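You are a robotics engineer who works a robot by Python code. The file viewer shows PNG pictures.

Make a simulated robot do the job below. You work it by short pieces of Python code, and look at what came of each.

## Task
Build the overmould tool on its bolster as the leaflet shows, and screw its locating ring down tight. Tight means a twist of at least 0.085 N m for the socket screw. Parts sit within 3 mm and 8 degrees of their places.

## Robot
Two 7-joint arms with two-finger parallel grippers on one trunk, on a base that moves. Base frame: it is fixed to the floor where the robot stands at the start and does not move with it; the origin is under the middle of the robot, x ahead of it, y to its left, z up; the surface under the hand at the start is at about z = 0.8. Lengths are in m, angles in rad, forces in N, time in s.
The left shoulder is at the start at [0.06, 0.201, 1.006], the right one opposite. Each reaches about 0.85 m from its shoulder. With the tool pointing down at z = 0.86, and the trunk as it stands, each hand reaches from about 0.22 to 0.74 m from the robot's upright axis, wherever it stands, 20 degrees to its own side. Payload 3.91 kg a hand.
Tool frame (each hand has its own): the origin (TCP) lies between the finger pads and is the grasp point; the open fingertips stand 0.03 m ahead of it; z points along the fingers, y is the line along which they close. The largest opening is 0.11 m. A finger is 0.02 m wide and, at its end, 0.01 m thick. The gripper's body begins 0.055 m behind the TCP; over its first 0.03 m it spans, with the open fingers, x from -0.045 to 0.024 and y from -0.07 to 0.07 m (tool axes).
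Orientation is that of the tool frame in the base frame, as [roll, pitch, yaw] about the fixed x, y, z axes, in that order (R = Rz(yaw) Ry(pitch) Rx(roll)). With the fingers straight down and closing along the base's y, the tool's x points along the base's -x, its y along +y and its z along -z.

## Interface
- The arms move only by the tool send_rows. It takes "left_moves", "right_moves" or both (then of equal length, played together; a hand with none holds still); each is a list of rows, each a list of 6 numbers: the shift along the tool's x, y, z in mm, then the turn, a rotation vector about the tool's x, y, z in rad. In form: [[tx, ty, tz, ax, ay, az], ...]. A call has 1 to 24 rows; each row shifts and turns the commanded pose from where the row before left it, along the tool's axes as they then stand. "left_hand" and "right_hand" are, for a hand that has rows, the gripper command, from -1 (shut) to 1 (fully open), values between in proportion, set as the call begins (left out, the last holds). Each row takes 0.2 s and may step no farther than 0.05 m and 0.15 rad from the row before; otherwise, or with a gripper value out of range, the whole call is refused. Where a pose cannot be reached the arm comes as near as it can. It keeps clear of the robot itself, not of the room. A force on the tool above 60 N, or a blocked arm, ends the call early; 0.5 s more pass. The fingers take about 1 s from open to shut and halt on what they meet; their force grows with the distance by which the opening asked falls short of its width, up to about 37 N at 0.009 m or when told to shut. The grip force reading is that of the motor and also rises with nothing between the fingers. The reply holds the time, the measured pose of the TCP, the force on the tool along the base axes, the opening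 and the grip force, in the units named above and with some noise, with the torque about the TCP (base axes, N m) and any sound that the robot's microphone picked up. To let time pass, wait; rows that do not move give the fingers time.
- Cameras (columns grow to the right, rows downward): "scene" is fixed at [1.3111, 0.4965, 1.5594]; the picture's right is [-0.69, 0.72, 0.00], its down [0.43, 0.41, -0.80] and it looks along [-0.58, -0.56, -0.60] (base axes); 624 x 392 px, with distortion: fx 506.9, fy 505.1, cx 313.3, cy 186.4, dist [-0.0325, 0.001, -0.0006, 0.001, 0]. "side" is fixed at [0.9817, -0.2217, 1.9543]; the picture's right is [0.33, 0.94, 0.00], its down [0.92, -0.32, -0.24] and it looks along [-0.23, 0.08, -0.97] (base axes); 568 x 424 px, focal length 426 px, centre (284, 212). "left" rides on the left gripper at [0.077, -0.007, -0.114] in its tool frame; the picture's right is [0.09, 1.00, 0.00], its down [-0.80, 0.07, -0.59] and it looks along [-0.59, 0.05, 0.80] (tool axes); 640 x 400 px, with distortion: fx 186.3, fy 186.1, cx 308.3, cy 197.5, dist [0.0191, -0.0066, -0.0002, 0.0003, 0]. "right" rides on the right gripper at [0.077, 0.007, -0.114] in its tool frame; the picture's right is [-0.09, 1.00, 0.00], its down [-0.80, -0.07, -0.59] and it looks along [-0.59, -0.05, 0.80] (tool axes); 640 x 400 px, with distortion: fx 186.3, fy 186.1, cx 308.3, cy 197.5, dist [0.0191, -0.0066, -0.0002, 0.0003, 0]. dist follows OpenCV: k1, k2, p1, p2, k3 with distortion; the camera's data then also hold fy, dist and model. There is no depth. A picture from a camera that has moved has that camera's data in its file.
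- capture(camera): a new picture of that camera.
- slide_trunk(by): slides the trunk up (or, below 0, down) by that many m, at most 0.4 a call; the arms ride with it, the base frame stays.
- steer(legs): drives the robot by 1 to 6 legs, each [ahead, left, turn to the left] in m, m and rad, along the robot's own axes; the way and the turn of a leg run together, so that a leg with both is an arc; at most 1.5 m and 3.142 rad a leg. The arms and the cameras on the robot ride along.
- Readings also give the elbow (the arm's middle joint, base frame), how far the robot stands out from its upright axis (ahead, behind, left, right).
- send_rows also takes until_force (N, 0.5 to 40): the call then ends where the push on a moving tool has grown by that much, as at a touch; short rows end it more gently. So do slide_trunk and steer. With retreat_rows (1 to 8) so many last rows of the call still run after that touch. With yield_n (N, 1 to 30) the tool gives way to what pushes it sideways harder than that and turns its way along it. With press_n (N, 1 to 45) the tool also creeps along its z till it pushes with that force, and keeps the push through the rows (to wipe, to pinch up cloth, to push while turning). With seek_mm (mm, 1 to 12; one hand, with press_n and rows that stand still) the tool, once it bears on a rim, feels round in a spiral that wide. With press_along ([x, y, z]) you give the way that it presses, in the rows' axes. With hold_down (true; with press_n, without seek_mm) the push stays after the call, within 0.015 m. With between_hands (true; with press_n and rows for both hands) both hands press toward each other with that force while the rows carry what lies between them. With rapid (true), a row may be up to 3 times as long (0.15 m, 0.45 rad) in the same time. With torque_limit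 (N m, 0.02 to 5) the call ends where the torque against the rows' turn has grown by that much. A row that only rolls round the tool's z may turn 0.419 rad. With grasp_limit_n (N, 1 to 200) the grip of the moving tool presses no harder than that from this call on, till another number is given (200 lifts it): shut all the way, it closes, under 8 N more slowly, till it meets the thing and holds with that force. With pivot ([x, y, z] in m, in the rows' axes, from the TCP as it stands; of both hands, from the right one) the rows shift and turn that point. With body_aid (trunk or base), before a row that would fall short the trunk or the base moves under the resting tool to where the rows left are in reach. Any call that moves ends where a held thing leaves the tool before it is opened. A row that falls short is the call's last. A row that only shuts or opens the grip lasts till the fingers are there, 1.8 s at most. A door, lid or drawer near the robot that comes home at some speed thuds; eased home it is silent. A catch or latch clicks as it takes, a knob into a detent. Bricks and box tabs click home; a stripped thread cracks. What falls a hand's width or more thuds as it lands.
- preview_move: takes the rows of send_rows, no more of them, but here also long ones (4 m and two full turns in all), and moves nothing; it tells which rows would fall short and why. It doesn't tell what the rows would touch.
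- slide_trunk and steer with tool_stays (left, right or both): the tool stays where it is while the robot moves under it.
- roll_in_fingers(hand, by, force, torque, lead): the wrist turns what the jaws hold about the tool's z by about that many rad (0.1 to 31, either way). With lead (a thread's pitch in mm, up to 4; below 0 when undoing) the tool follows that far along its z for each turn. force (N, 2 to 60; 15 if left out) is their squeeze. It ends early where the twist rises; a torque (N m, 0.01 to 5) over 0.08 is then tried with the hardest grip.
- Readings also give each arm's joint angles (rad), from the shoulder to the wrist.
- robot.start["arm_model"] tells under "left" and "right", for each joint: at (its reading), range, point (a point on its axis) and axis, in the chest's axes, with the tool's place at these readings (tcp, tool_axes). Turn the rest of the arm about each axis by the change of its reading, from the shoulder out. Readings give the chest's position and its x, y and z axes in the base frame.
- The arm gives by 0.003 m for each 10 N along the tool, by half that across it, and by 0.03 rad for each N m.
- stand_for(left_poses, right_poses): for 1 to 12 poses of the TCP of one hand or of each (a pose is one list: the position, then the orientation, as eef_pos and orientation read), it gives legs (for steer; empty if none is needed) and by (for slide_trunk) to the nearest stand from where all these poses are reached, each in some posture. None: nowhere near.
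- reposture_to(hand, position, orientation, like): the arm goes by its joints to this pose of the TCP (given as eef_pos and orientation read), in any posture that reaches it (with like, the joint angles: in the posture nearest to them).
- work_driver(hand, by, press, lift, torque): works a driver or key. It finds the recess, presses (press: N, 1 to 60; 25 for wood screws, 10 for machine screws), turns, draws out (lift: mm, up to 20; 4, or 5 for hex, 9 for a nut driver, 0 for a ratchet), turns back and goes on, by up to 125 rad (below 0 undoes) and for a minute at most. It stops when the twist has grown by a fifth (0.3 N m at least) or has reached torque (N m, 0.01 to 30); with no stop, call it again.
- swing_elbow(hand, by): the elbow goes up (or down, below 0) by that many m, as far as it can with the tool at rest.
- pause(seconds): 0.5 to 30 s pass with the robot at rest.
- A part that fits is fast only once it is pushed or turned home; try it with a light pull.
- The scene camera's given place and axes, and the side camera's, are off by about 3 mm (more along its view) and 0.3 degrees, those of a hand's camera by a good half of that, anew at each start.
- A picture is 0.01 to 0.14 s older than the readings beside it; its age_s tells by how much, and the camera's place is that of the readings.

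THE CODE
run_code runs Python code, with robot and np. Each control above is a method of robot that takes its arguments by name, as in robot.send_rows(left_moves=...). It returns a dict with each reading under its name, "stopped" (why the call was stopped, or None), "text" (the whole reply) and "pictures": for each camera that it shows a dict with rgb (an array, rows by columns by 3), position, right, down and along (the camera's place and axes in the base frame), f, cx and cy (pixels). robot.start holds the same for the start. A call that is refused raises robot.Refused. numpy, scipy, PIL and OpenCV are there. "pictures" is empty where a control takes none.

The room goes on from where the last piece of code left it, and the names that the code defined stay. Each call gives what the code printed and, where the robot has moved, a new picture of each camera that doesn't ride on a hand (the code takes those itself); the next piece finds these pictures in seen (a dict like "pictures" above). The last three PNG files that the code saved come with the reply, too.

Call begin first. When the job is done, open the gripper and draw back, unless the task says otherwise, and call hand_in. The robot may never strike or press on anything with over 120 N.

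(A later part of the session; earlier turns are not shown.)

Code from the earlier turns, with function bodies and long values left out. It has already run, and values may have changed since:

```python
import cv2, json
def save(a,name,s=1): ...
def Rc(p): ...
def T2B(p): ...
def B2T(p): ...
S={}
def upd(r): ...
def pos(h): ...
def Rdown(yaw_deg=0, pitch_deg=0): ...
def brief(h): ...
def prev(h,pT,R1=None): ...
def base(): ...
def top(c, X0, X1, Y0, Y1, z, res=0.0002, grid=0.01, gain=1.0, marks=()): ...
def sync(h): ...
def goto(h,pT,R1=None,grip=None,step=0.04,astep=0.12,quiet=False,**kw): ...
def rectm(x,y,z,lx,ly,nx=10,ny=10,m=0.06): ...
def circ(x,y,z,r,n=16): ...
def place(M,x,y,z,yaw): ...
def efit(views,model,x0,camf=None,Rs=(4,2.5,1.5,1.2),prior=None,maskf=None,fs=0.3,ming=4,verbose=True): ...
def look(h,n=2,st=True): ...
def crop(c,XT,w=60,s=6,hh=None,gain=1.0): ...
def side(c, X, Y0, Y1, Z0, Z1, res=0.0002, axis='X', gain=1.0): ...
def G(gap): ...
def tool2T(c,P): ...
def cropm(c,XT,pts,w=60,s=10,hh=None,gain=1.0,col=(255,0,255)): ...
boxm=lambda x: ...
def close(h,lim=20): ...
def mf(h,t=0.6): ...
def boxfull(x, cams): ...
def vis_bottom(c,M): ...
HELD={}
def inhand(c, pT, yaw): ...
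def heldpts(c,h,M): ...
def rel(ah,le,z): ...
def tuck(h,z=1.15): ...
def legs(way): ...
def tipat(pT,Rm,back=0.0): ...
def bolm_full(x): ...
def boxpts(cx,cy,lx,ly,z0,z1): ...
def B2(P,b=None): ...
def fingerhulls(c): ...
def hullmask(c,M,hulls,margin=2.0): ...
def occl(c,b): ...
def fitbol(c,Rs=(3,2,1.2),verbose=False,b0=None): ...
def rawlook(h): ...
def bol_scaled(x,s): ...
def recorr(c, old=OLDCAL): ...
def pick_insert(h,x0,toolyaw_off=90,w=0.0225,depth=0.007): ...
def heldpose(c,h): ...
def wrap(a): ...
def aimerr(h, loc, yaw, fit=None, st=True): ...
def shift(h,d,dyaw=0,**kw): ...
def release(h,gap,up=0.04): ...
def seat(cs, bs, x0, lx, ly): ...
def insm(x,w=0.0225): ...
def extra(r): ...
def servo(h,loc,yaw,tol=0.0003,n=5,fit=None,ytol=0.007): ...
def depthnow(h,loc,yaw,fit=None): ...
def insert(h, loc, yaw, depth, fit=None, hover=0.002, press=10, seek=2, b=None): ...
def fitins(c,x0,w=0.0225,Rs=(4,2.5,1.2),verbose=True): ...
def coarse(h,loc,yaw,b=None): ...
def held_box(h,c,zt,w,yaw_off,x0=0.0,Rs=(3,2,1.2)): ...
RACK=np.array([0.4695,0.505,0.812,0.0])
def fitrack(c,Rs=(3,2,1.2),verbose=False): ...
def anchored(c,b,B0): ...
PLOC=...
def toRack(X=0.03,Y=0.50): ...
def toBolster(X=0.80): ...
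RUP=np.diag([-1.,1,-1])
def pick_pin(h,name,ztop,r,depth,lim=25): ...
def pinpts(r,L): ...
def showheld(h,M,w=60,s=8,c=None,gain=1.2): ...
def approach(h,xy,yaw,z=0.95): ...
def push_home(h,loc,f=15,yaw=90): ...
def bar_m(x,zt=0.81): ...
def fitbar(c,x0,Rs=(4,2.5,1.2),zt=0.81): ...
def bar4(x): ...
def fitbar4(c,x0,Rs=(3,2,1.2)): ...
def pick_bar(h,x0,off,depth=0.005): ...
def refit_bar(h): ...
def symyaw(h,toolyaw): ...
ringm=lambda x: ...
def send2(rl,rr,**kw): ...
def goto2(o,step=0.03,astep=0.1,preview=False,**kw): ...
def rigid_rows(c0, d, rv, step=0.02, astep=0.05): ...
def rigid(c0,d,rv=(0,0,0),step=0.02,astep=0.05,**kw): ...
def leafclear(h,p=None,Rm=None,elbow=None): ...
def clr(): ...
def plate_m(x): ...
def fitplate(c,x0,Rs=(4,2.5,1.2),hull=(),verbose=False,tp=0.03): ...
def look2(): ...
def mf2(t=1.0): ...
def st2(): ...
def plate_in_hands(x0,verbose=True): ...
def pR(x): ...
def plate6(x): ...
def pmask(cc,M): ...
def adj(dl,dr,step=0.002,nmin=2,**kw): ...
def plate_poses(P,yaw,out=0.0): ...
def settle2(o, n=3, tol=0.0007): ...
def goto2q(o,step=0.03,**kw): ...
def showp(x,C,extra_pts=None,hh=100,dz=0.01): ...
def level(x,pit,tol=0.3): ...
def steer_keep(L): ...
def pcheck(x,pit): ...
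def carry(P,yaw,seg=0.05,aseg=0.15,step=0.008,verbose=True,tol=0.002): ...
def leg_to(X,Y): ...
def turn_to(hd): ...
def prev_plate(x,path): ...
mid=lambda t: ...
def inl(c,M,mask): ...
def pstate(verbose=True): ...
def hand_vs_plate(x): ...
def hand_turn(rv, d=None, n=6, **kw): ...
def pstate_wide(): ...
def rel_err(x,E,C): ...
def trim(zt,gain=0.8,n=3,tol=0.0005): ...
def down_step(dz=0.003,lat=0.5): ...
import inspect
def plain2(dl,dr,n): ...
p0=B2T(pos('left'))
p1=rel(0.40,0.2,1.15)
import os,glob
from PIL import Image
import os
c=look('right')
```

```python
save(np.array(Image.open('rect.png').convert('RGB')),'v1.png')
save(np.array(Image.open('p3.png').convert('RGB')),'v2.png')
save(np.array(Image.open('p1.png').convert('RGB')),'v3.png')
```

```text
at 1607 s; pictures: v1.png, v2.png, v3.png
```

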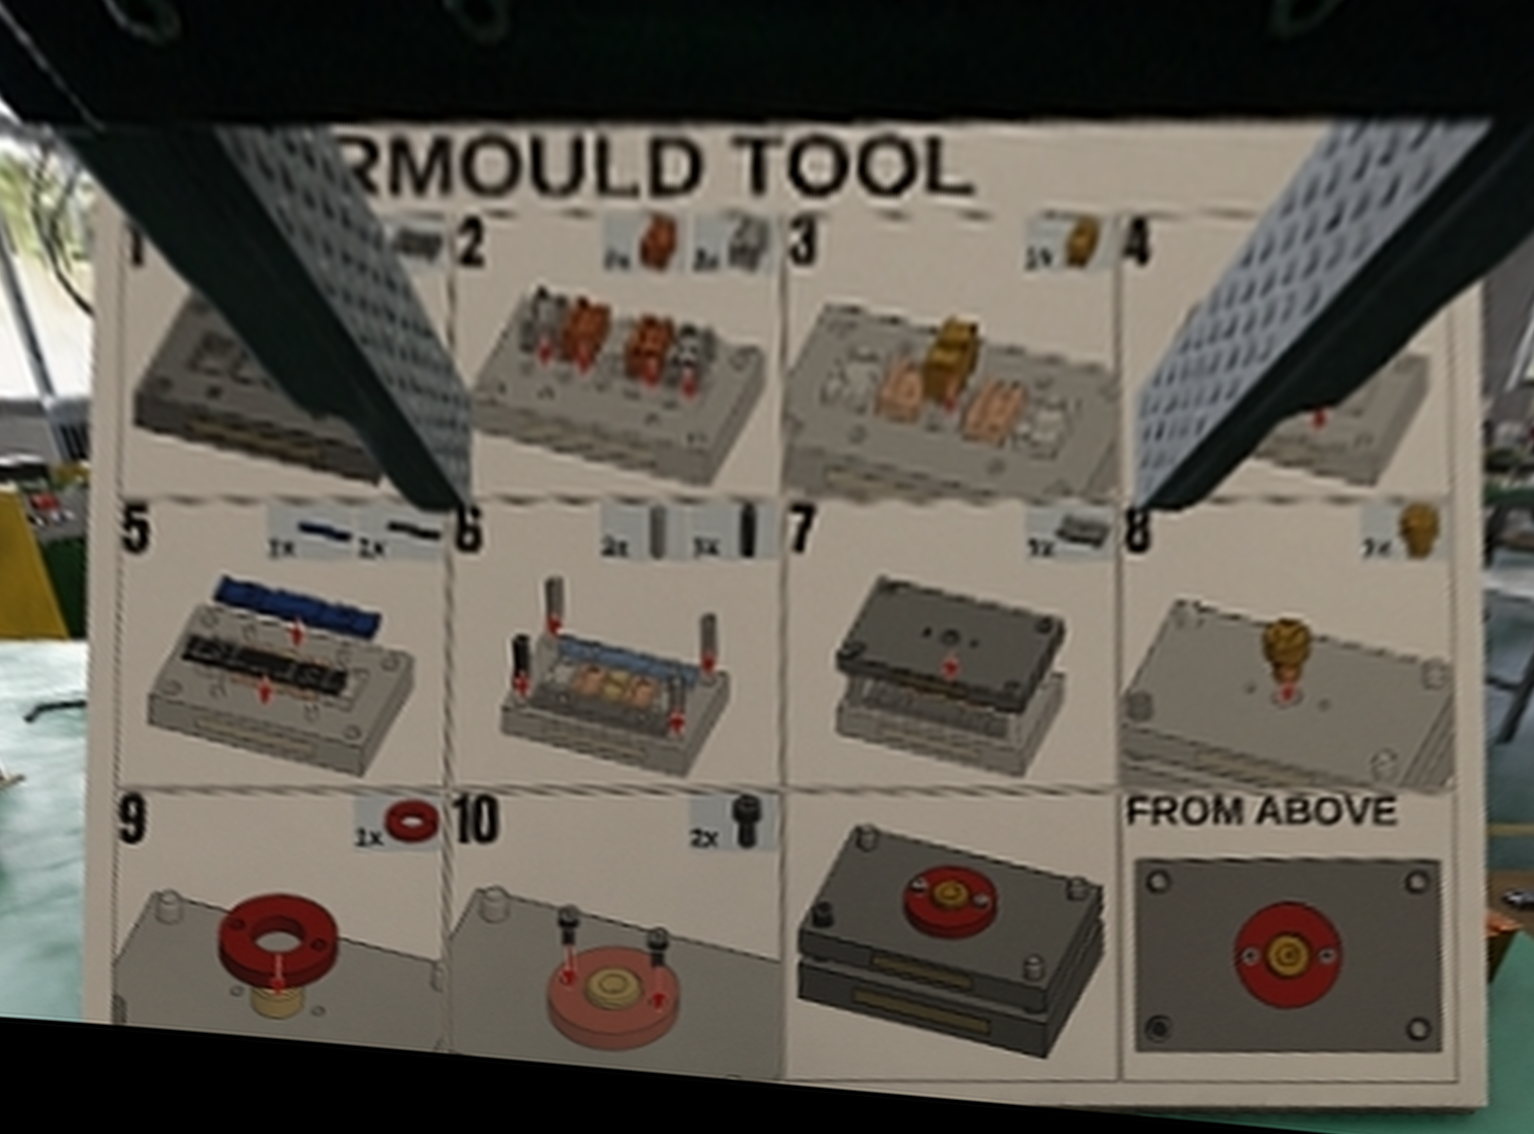

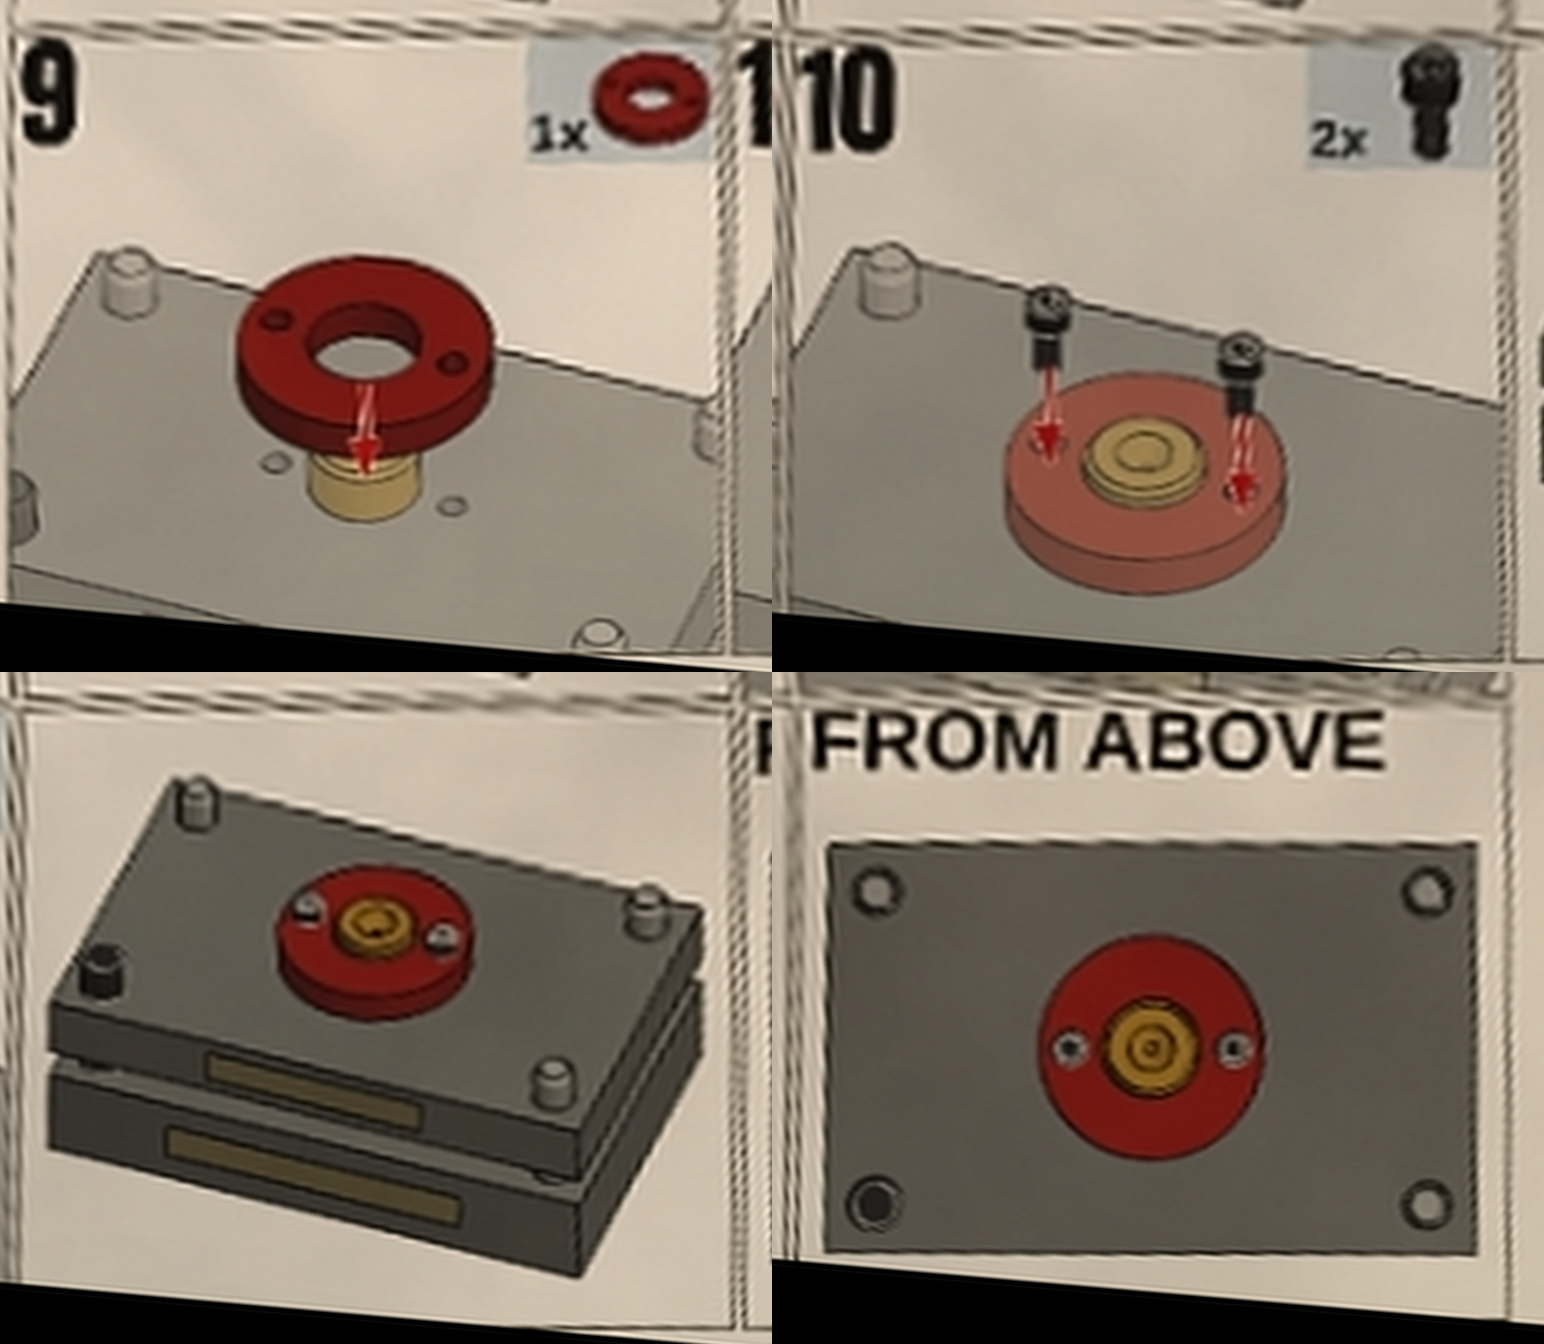

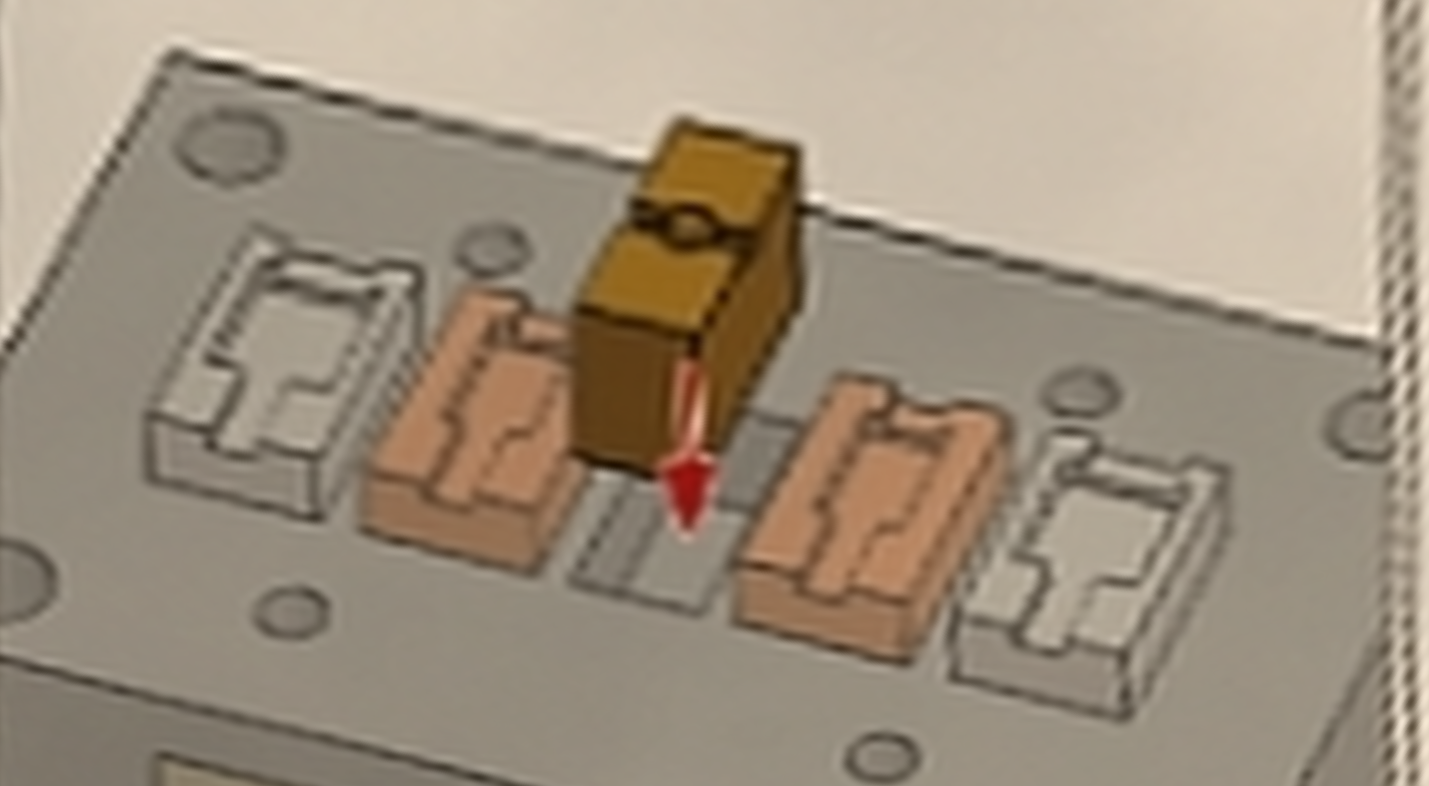

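```python
legs([(-0.15,0.50,0)]); legs([(0.03,0.50,0)])
r=upd(robot.slide_trunk(by=-0.10)); sync('left'); sync('right'); print(S['chest position']); clr()
goto('right',(0.618,0.425,0.96),Rdown(0),grip=G(0.045)); clr()
goto('right',(0.618,0.425,0.895))
c=look('right',3)
save(np.hstack([top(c,0.58,0.66,0.385,0.465,0.84,0.00012),crop(c,(0.618,0.425,0.83),95,7)[:666,:665] if False else cv2.resize(crop(c,(0.618,0.425,0.83),95,7),(667,667))[:top(c,0.58,0.66,0.385,0.465,0.84,0.00012).shape[0]]]),'a.png')
```

```text
base [-0.146  0.495 -0.275] stopped None
base [ 0.035  0.498 -0.275] stopped None
[0.1861, 0.463, 1.0293]
leaflet clearance hand/arm {'left': array([0.465, 0.506]), 'right': array([0.082, 0.18 ])}
right T=[0.6156 0.4224 0.9607] yaw=-0.0 z=[-0.005 -0.002 -1.   ] F=[-0.8 -0.2  0.2] gap=0.0446 g=0.0 err 3.6mm 0.3deg
leaflet clearance hand/arm {'left': array([0.466, 0.507]), 'right': array([0.207, 0.227])}
right T=[0.616  0.4223 0.8944] yaw=-0.1 z=[ 0.001 -0.001 -1.   ] F=[-0.   0.1 -0.2] gap=0.0446 g=0.1 err 3.4mm 0.1deg
at 1616 s; pictures: scene, side, a.png
```

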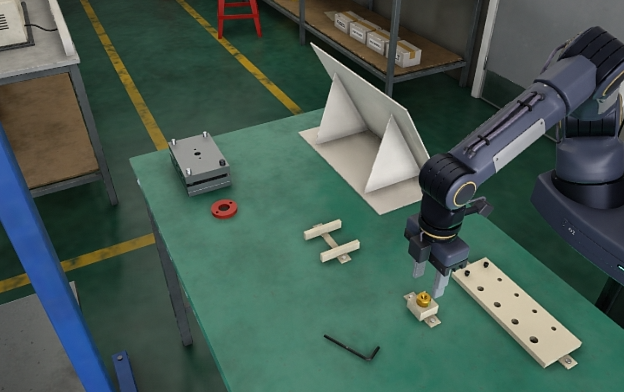

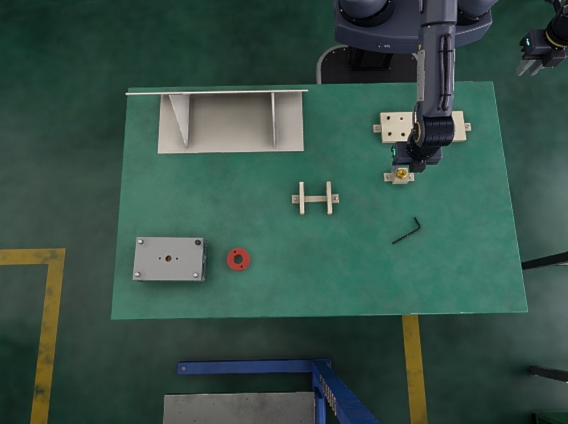

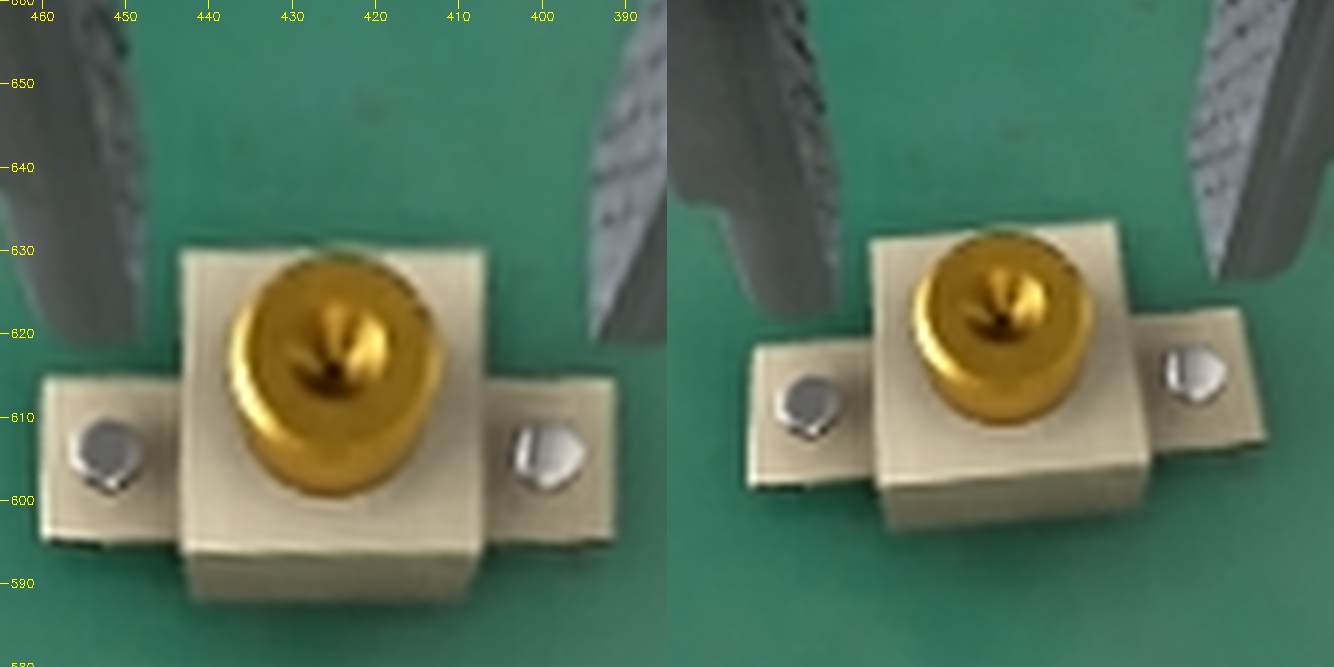

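```python
vb0=c
goto('right',(0.618,0.425,0.895),Rdown(70),grip=G(0.07)); clr(); vb1=look('right',3)
goto('right',(0.618,0.425,0.895),Rdown(-50)); clr(); vb2=look('right',3)
goto('right',(0.618,0.425,0.895),Rdown(0)); vb3=look('right',3)
def facing(c,M,cen):
    # keep the points of a foot circle that face the camera
    cp=B2T(c['position']); d=M[:,:2]-cen[:2]; e=cp[:2]-cen[:2]
    return (d@e)/np.linalg.norm(d,axis=1)/np.linalg.norm(e)
for k,c in enumerate([vb1,vb2,vb3]):
    hm=lambda y: place(rectm(0,0,0,y[4],y[4],10,10),*y[:4])
    bh=np.vstack([circ(0.618,0.425,0.823,0.014,16)[:,:3],circ(0.618,0.425,0.84,0.014,16)[:,:3]])
    y=efit([c],hm,[0.618,0.425,0.823,0,0.04],maskf=lambda cc,M:hullmask(cc,M,fingerhulls(cc)+[bh],1.0),Rs=(3,2,1.2),prior=[0.005,0.005,0.005,0.05,0.00001]); print(y.round(4))
save(np.hstack([crop(c,(0.618,0.425,0.83),70,7) for c in(vb1,vb2,vb3)]),'a.png')
```

```text
right T=[0.6171 0.4251 0.8957] yaw=70.2 z=[-0.003 -0.004 -1.   ] F=[ 0.4 -0.9  0.3] gap=0.0698 g=0.1 err 1.1mm 0.4deg
leaflet clearance hand/arm {'left': array([0.465, 0.506]), 'right': array([0.191, 0.201])}
right T=[0.6176 0.4248 0.8958] yaw=-50.1 z=[-0.002 -0.003 -1.   ] F=[ 0.  -0.4 -0.6] gap=0.0698 g=0.0 err 0.9mm 0.2deg
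leaflet clearance hand/arm {'left': array([0.465, 0.506]), 'right': array([0.219, 0.222])}
right T=[0.6167 0.425  0.896 ] yaw=-0.1 z=[ 0.001 -0.007 -1.   ] F=[ 0.9 -0.2  0.2] gap=0.0698 g=0.0 err 1.6mm 0.4deg
n 39 med|r| 0.06 px inl 1.00
[0.619  0.4252 0.8226 0.0017 0.04  ]
n 39 med|r| 0.07 px inl 1.00
[ 0.6192  0.425   0.822  -0.005   0.04  ]
n 40 med|r| 0.09 px inl 1.00
[ 0.6198  0.4246  0.8216 -0.0017  0.04  ]
at 1626 s; pictures: scene, side, a.png
```

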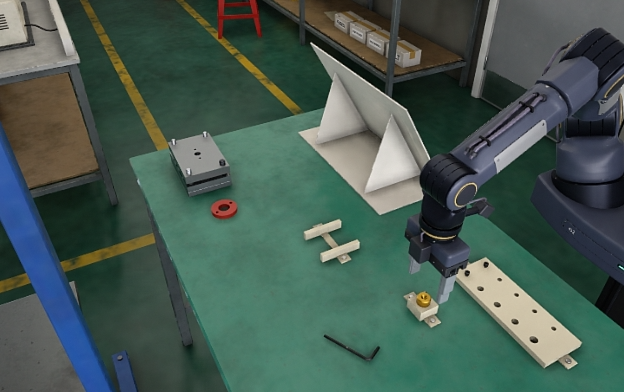

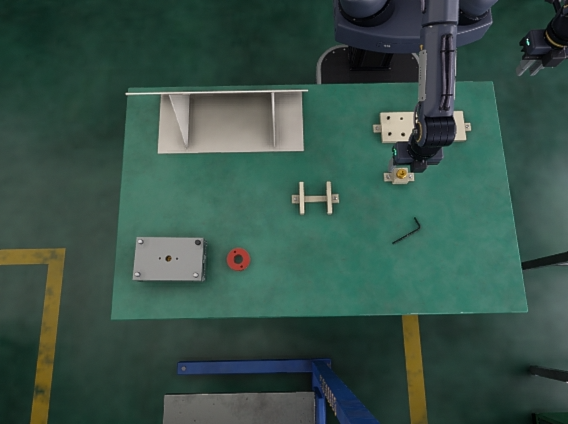

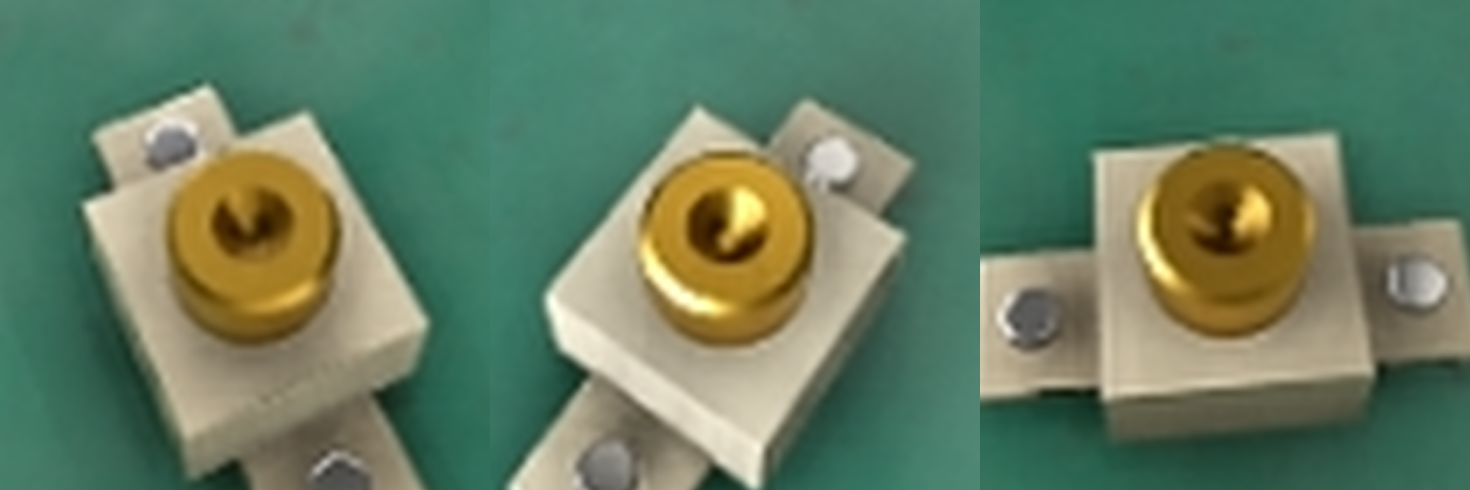

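```python
HOLD=np.array([0.6193,0.425,0.822,0.0])
def fithold(c):
    bh=np.vstack([circ(*HOLD[:2],0.822,0.014,16)[:,:3],circ(*HOLD[:2],0.839,0.014,16)[:,:3]])
    return efit([c],lambda y: place(rectm(0,0,0,0.04,0.04,10,10),*y),HOLD,maskf=lambda cc,M:hullmask(cc,M,fingerhulls(cc)+[bh],1.0),Rs=(3,2,1.2),prior=[0.005,0.005,0.002,0.01],verbose=False)
V=[anchored(c,fithold(c),HOLD) for c in(vb1,vb2,vb3)]
def bushm(x): # x,y,R,zfoot,zshoulder,ztop,rcone
    return np.vstack([circ(x[0],x[1],x[3],x[2],32),circ(x[0],x[1],x[4],x[2],32),circ(x[0],x[1],x[5],x[6],16)])
def bmask(c,M):
    cen=M[:32,:3].mean(0); f=facing(c,M,cen); ok=np.ones(len(M),bool); ok[:32]=f[:32]>0.45; ok[32:64]=f[32:64]<0.1; return ok&hullmask(c,M,fingerhulls(c),1.0)
xb=efit(V,bushm,[0.6193,0.425,0.013,0.8225,0.835,0.837,0.006],camf=lambda x,i,c:c,maskf=bmask,Rs=(2.5,1.5,1.2),prior=[0.002,0.002,0.002,0.003,0.003,0.003,0.002]); print(xb.round(4))
M=bushm(xb)
save(np.hstack([cropm(c,(0.618,0.425,0.83),M[bmask(c,M)],50,10) for c in V]),'a.png')
```

```text
n 134 med|r| 0.12 px inl 0.98
[0.6195 0.425  0.0129 0.8211 0.8338 0.8357 0.006 ]
at 1626 s; pictures: a.png
```

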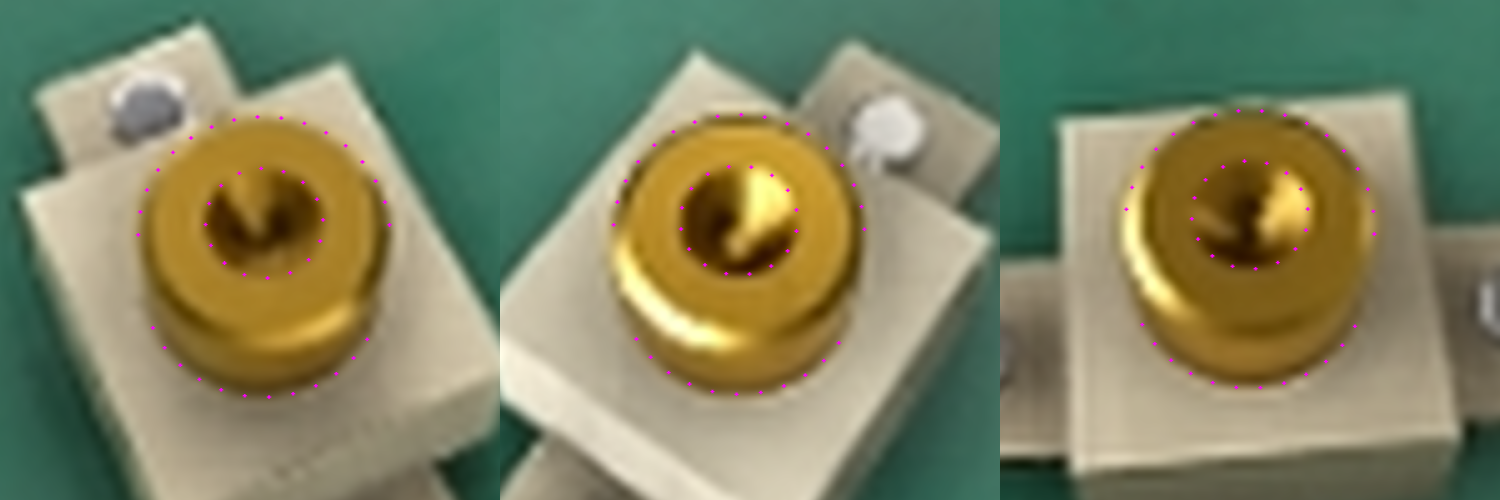

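```python
h='right'; HELD[h]=None
loc=np.array([0,0,0.014])
p=B2(loc,HOLD)[0]
goto(h,(p[0],p[1],p[2]+0.036),Rdown(0),grip=G(0.042),quiet=True)
for i in range(4):
    c=look(h); b=fithold(c); e=B2(loc,b)[0]+[0,0,0.036]-B2T(c['tp']); print('err',(e*1000).round(2)); assert np.abs(e).max()<0.007
    if np.abs(e[:2]).max()<0.0005 and abs(e[2])<0.001: break
    shift(h,e*0.85)
rr=shift(h,[0,0,-0.006-0.0115],step=0.004,until_force=4); assert not rr['stopped']
close(h,25); assert abs(S[h+'_finger_gap']-0.026)<0.0035
c=look(h); b=fithold(c); t=c['tR'].T@(T2B(B2(loc,b)[0])-c['tp']); print('in hand',(t*1000).round(2)); t[1]=0
HELD[h]=(t,RUP)
rr=shift(h,[0,0,0.024],step=0.004,until_force=12); print('F',B2T(S[h+'_force']).round(1)); assert not rr['stopped']
shift(h,[0,0,0.05],step=0.025)
c=look(h,3)
BM=bushm([0,0,0.013,-0.0145,-0.002,0,0.006])
save(np.hstack([showheld(h,BM,70,9,c=c),crop(c,heldpose(c,h)[0],70,9)]),'a.png')
```

```text
err [ 0.82  1.22 -0.64]
err [-0.52 -0.29  0.13]
err [-0.09 -0.47 -0.25]
closed right T=[0.6186 0.4255 0.8536] yaw=-0.2 z=[-0.001 -0.004 -1.   ] F=[-0.3  0.5 -0.3] gap=0.025 g=21.8
in hand [-1.11 -0.04 17.66]
F [ 0.3  0.2 -0.4]
at 1635 s; pictures: scene, side, a.png
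```

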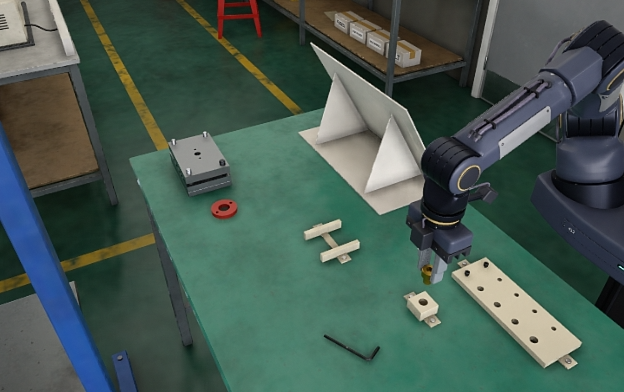

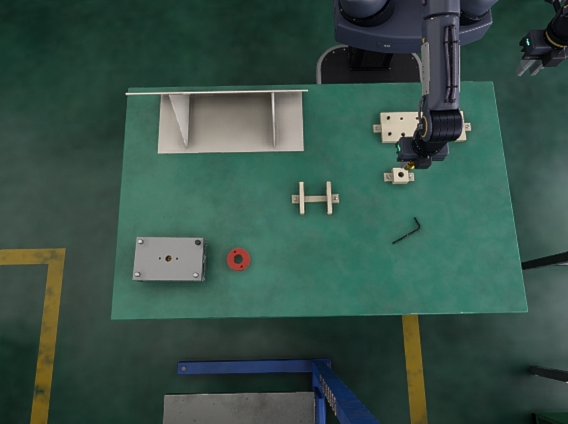

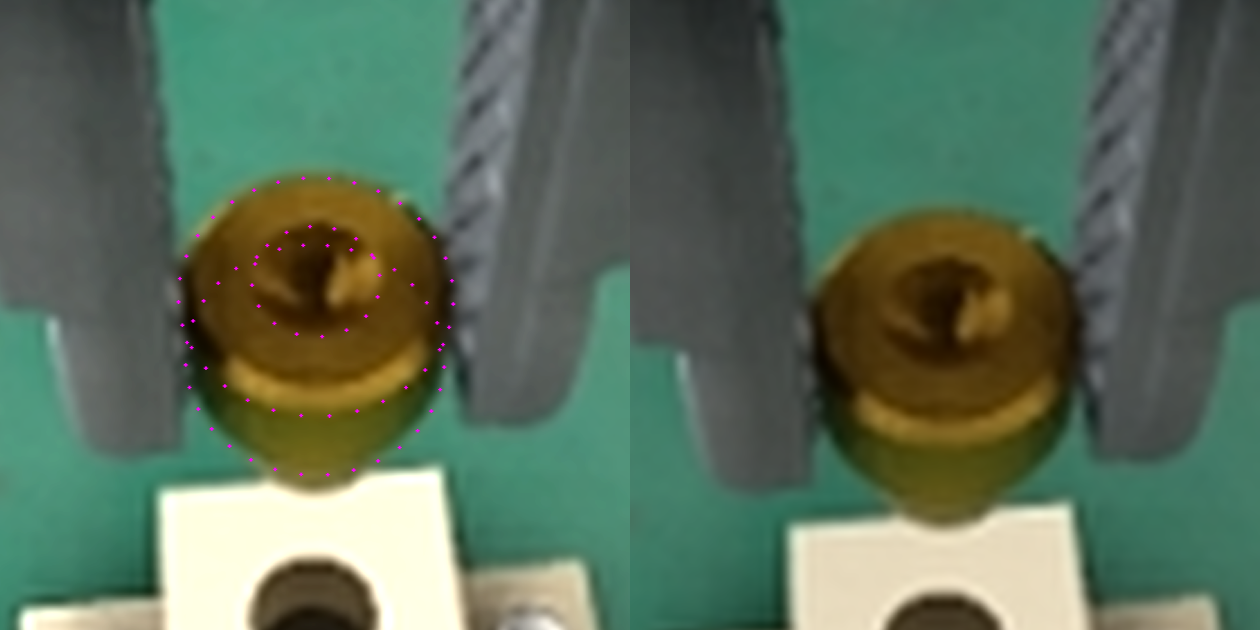

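```python
goto('right',(0.618,0.425,1.0),quiet=True)
goto('right',(0.42,0.36,1.17),quiet=True); goto('right',(0.38,0.24,1.17),quiet=True); clr()
h='left'; HELD[h]=None
prev(h,(0.47,0.43,0.96),Rdown(0))
print(PLOC)
```

```text
leaflet clearance hand/arm {'left': array([0.465, 0.505]), 'right': array([0.136, 0.27 ])}
every row is in reach
{'d0': (-0.025, 0.0755), 'd1': (-0.025, 0.0302), 'd2': (-0.025, -0.0153), 'd3': (-0.025, -0.0607), 'p0': (0.025, 0.0755), 'p1': (0.025, 0.0302), 'p2': (0.025, -0.0153), 'p3': (0.025, -0.0607)}
at 1640 s; pictures: scene, side
```

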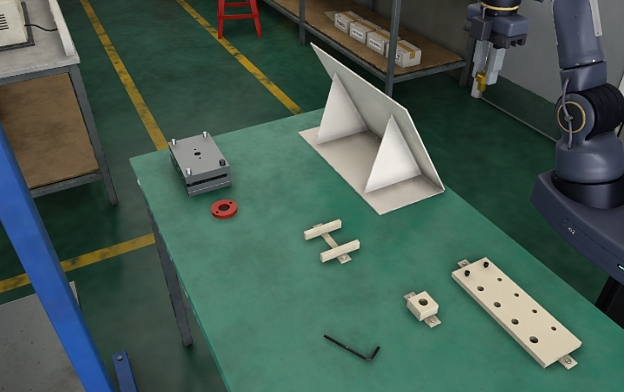

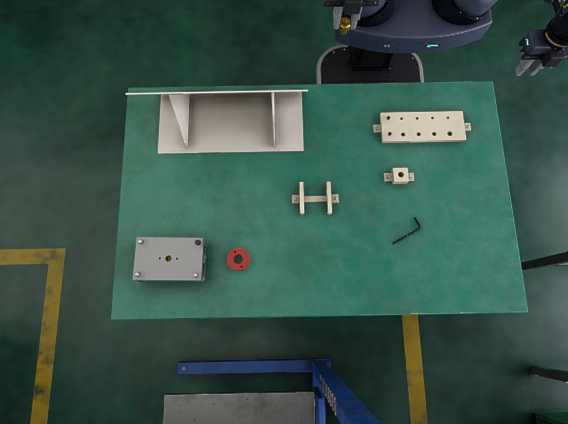

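```python
h='left'
goto(h,(0.48,0.43,0.96),Rdown(0),grip=G(0.06))
VS=[]
for P,yw in(((0.485,0.4035,0.875),0),((0.47,0.4035,0.875),-60),((0.47,0.4035,0.875),40)):
    goto(h,P,Rdown(yw)); c=look(h,3); b=fitrack(c); print(b.round(4)); VS.append(anchored(c,b,RACK))
goto(h,(0.485,0.4035,0.90),Rdown(0))
save(np.vstack([crop(c,(0.47,0.4035,0.815),120,10,50) for c in VS]),'a.png')
```

```text
left T=[0.4817 0.4299 0.9594] yaw=-0.3 z=[-0.004  0.006 -1.   ] F=[-0.8  0.8 -0.5] gap=0.0596 g=0.1 err 1.8mm 0.5deg
left T=[0.4846 0.4053 0.8743] yaw=-0.1 z=[-0.004  0.009 -1.   ] F=[-0.1  0.5 -0.7] gap=0.0596 g=0.1 err 2.0mm 0.6deg
[0.4696 0.5062 0.812  0.0016]
left T=[0.4712 0.403  0.8729] yaw=-60.1 z=[-0.005  0.002 -1.   ] F=[ 0.  -0.7  0.1] gap=0.0596 g=0.0 err 2.5mm 0.3deg
[ 0.4699  0.5047  0.8115 -0.0011]
left T=[0.4712 0.4032 0.8747] yaw=40.3 z=[-0.002  0.008 -1.   ] F=[-0.2  0.3 -0.7] gap=0.0596 g=0.0 err 1.3mm 0.6deg
[0.4689 0.5049 0.8126 0.0005]
left T=[0.4866 0.4027 0.8984] yaw=-0.1 z=[ 0.     0.001 -1.   ] F=[-0.  -0.2  0.2] gap=0.0596 g=0.0 err 2.4mm 0.1deg
at 1651 s; pictures: scene, side, a.png
```

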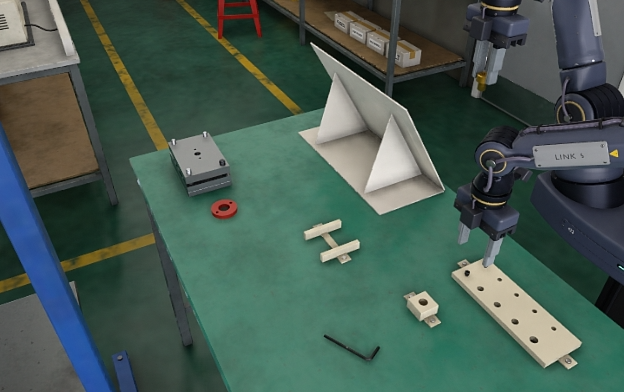

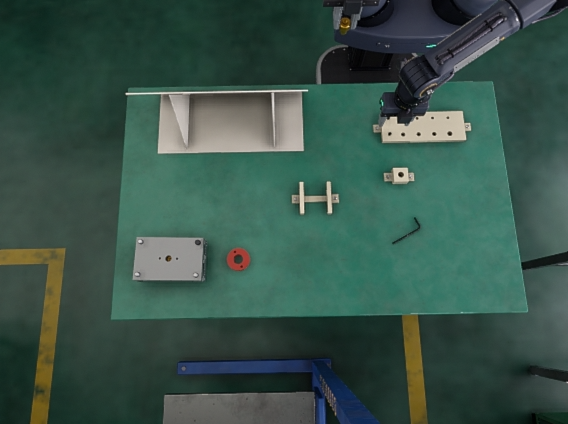

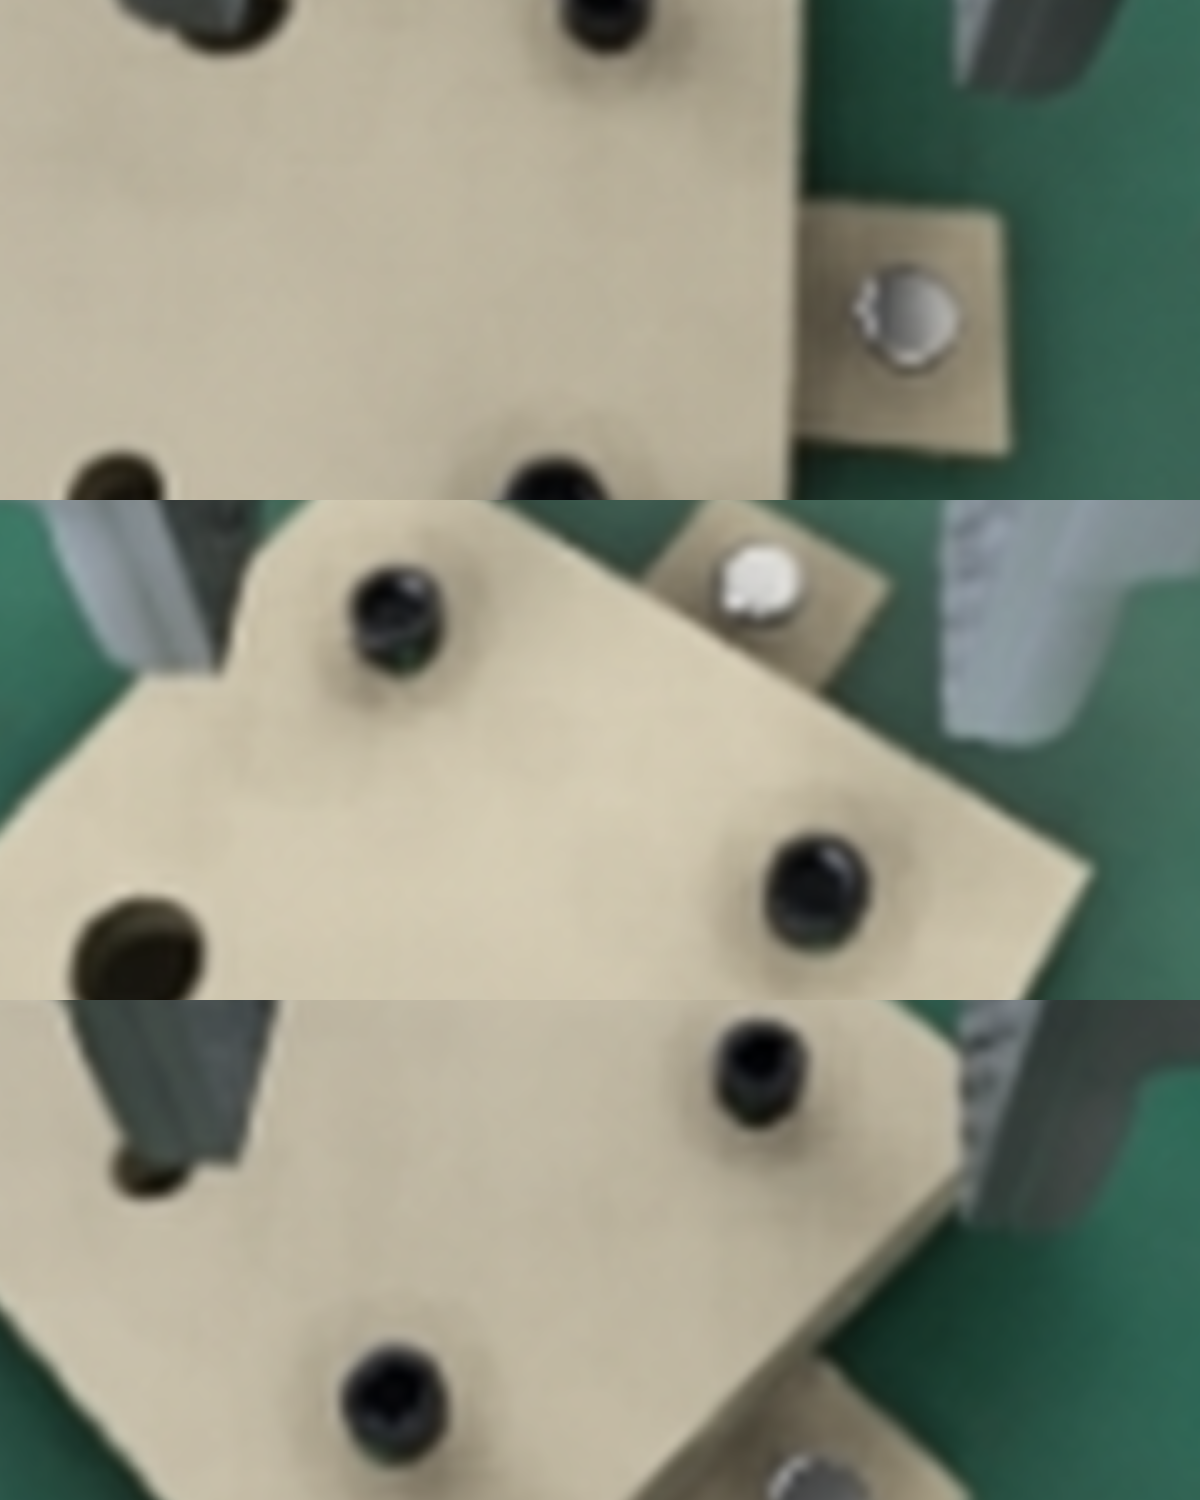

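```python
def headm(x): # x,y,r,zbot,ztop
    return np.vstack([circ(x[0],x[1],x[3],x[2],24),circ(x[0],x[1],x[4],x[2],24)])
def hmask(c,M):
    cen=M[:24,:3].mean(0); f=facing(c,M,cen); ok=np.ones(len(M),bool); ok[:24]=f[:24]>0.2; ok[24:]=f[24:]<-0.05; return ok&hullmask(c,M,fingerhulls(c),1.0)
SC={}
ims=[]
for nm,X in(('s0',0.4445),('s1',0.4945)):
    x=efit(VS,headm,[X,0.4035,0.005,0.816,0.822],camf=lambda x,i,c:c,maskf=hmask,Rs=(3,2,1.5,1.2),prior=[0.003,0.003,0.001,0.004,0.004]); print(nm,x.round(4),(x[:2]-RACK[:2]).round(4)); SC[nm]=x
    M=headm(x); ims.append(np.hstack([cropm(c,(x[0],x[1],0.818),M[hmask(c,M)],24,16,gain=1.5) for c in VS]))
save(np.vstack(ims),'a.png')
```

```text
n 71 med|r| 0.12 px inl 1.00
s0 [0.4447 0.4049 0.0047 0.8158 0.8209] [-0.0248 -0.1001]
n 72 med|r| 0.15 px inl 1.00
s1 [0.4947 0.4049 0.0046 0.8153 0.8211] [ 0.0252 -0.1001]
at 1651 s; pictures: a.png
```

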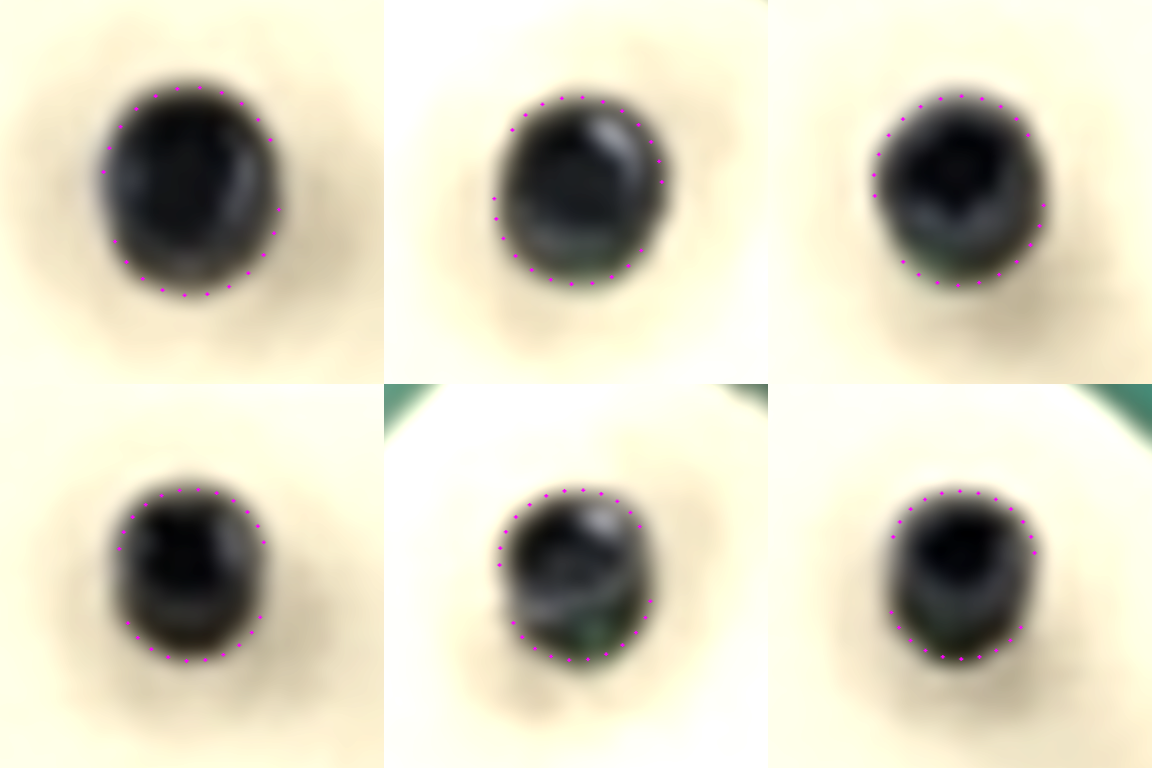

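```python
PLOC['s0']=(-0.025,-0.100); PLOC['s1']=(0.025,-0.100)
im0=pick_pin('left','s1',0.8215,0.005,0.0055,lim=20)
c=look('left',3)
SM=np.vstack([circ(0,0,0,0.005,16),circ(0,0,-0.006,0.005,16),circ(0,0,-0.022,0.003,12)])
save(np.hstack([im0.repeat(2,0).repeat(2,1),showheld('left',SM,45,16,c=c,gain=1.3)]),'a.png')
```

```text
pick err [-0.8  1.7 -2. ]
  pick err [-0.   0.4  0.5]
closed left T=[0.4946 0.4064 0.8462] yaw=0.2 z=[-0.001  0.001 -1.   ] F=[-0.2 -0.5 -0.5] gap=0.0087 g=17.5
  in hand [-0.5  -0.64 24.35]
  F [-0.7 -0.5  0.7]
at 1661 s; pictures: scene, side, a.png
```

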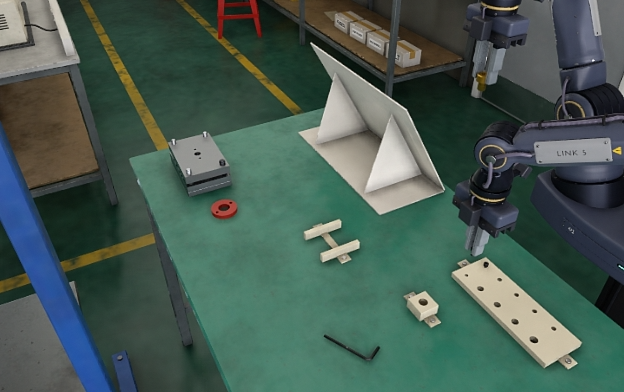

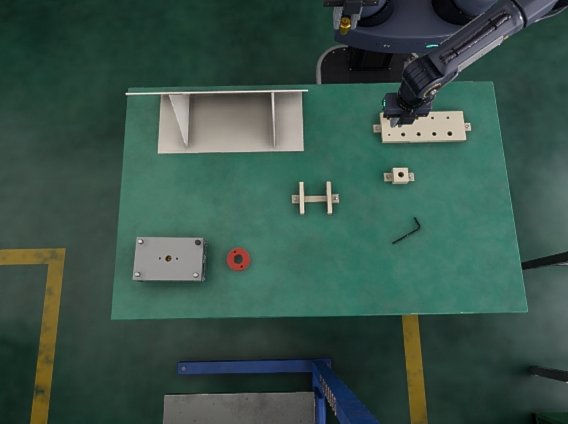

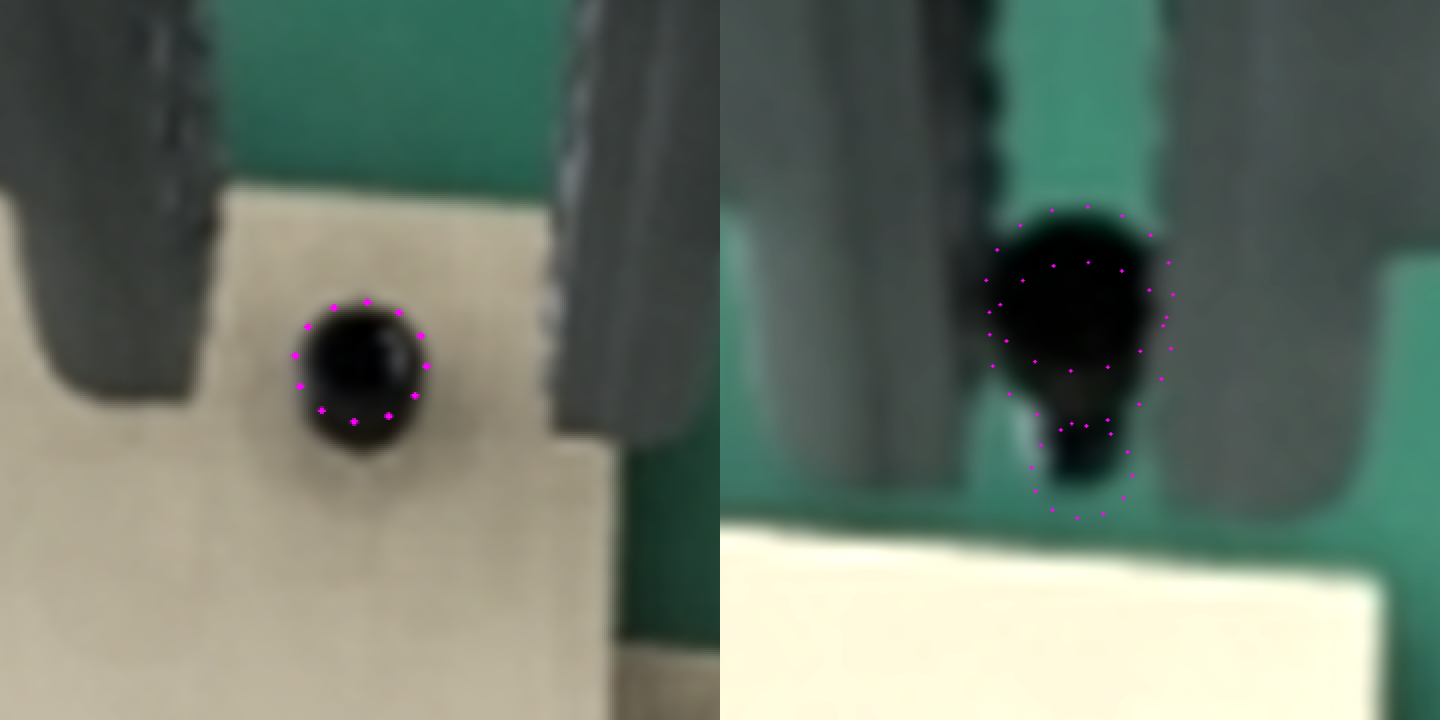

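```python
h='left'
p=B2((0.005,-0.08,0),RACK)[0]
goto(h,(p[0],p[1],0.812+0.0244+0.022+0.006),quiet=True,step=0.02)
r=shift(h,[0,0,-0.016],step=0.001,until_force=1.5)
c=look(h,3,st=False); b=fitrack(c); print('head top over rack',(heldpose(c,h)[0][2]-b[2])*1000,'F',B2T(mf(h)) if False else B2T(S[h+'_force']))
im1=showheld('left',SM,45,16,c=c,gain=1.3)
shift(h,[0,0,0.012],step=0.006)
c2=look(h,3)
save(np.hstack([im1,crop(c2,heldpts(c2,h,SM).mean(0),45,16,gain=1.3)]),'a.png')
```

```text
STOPPED: stopped in row 12 (left hand): the force on the tool changed by as much as was asked; the commanded pose now lies on the row's line, as far along as the tool got
head top over rack 19.06470278446426 F [0.1302 0.5684 0.2   ]
at 1666 s; pictures: scene, side, a.png
```

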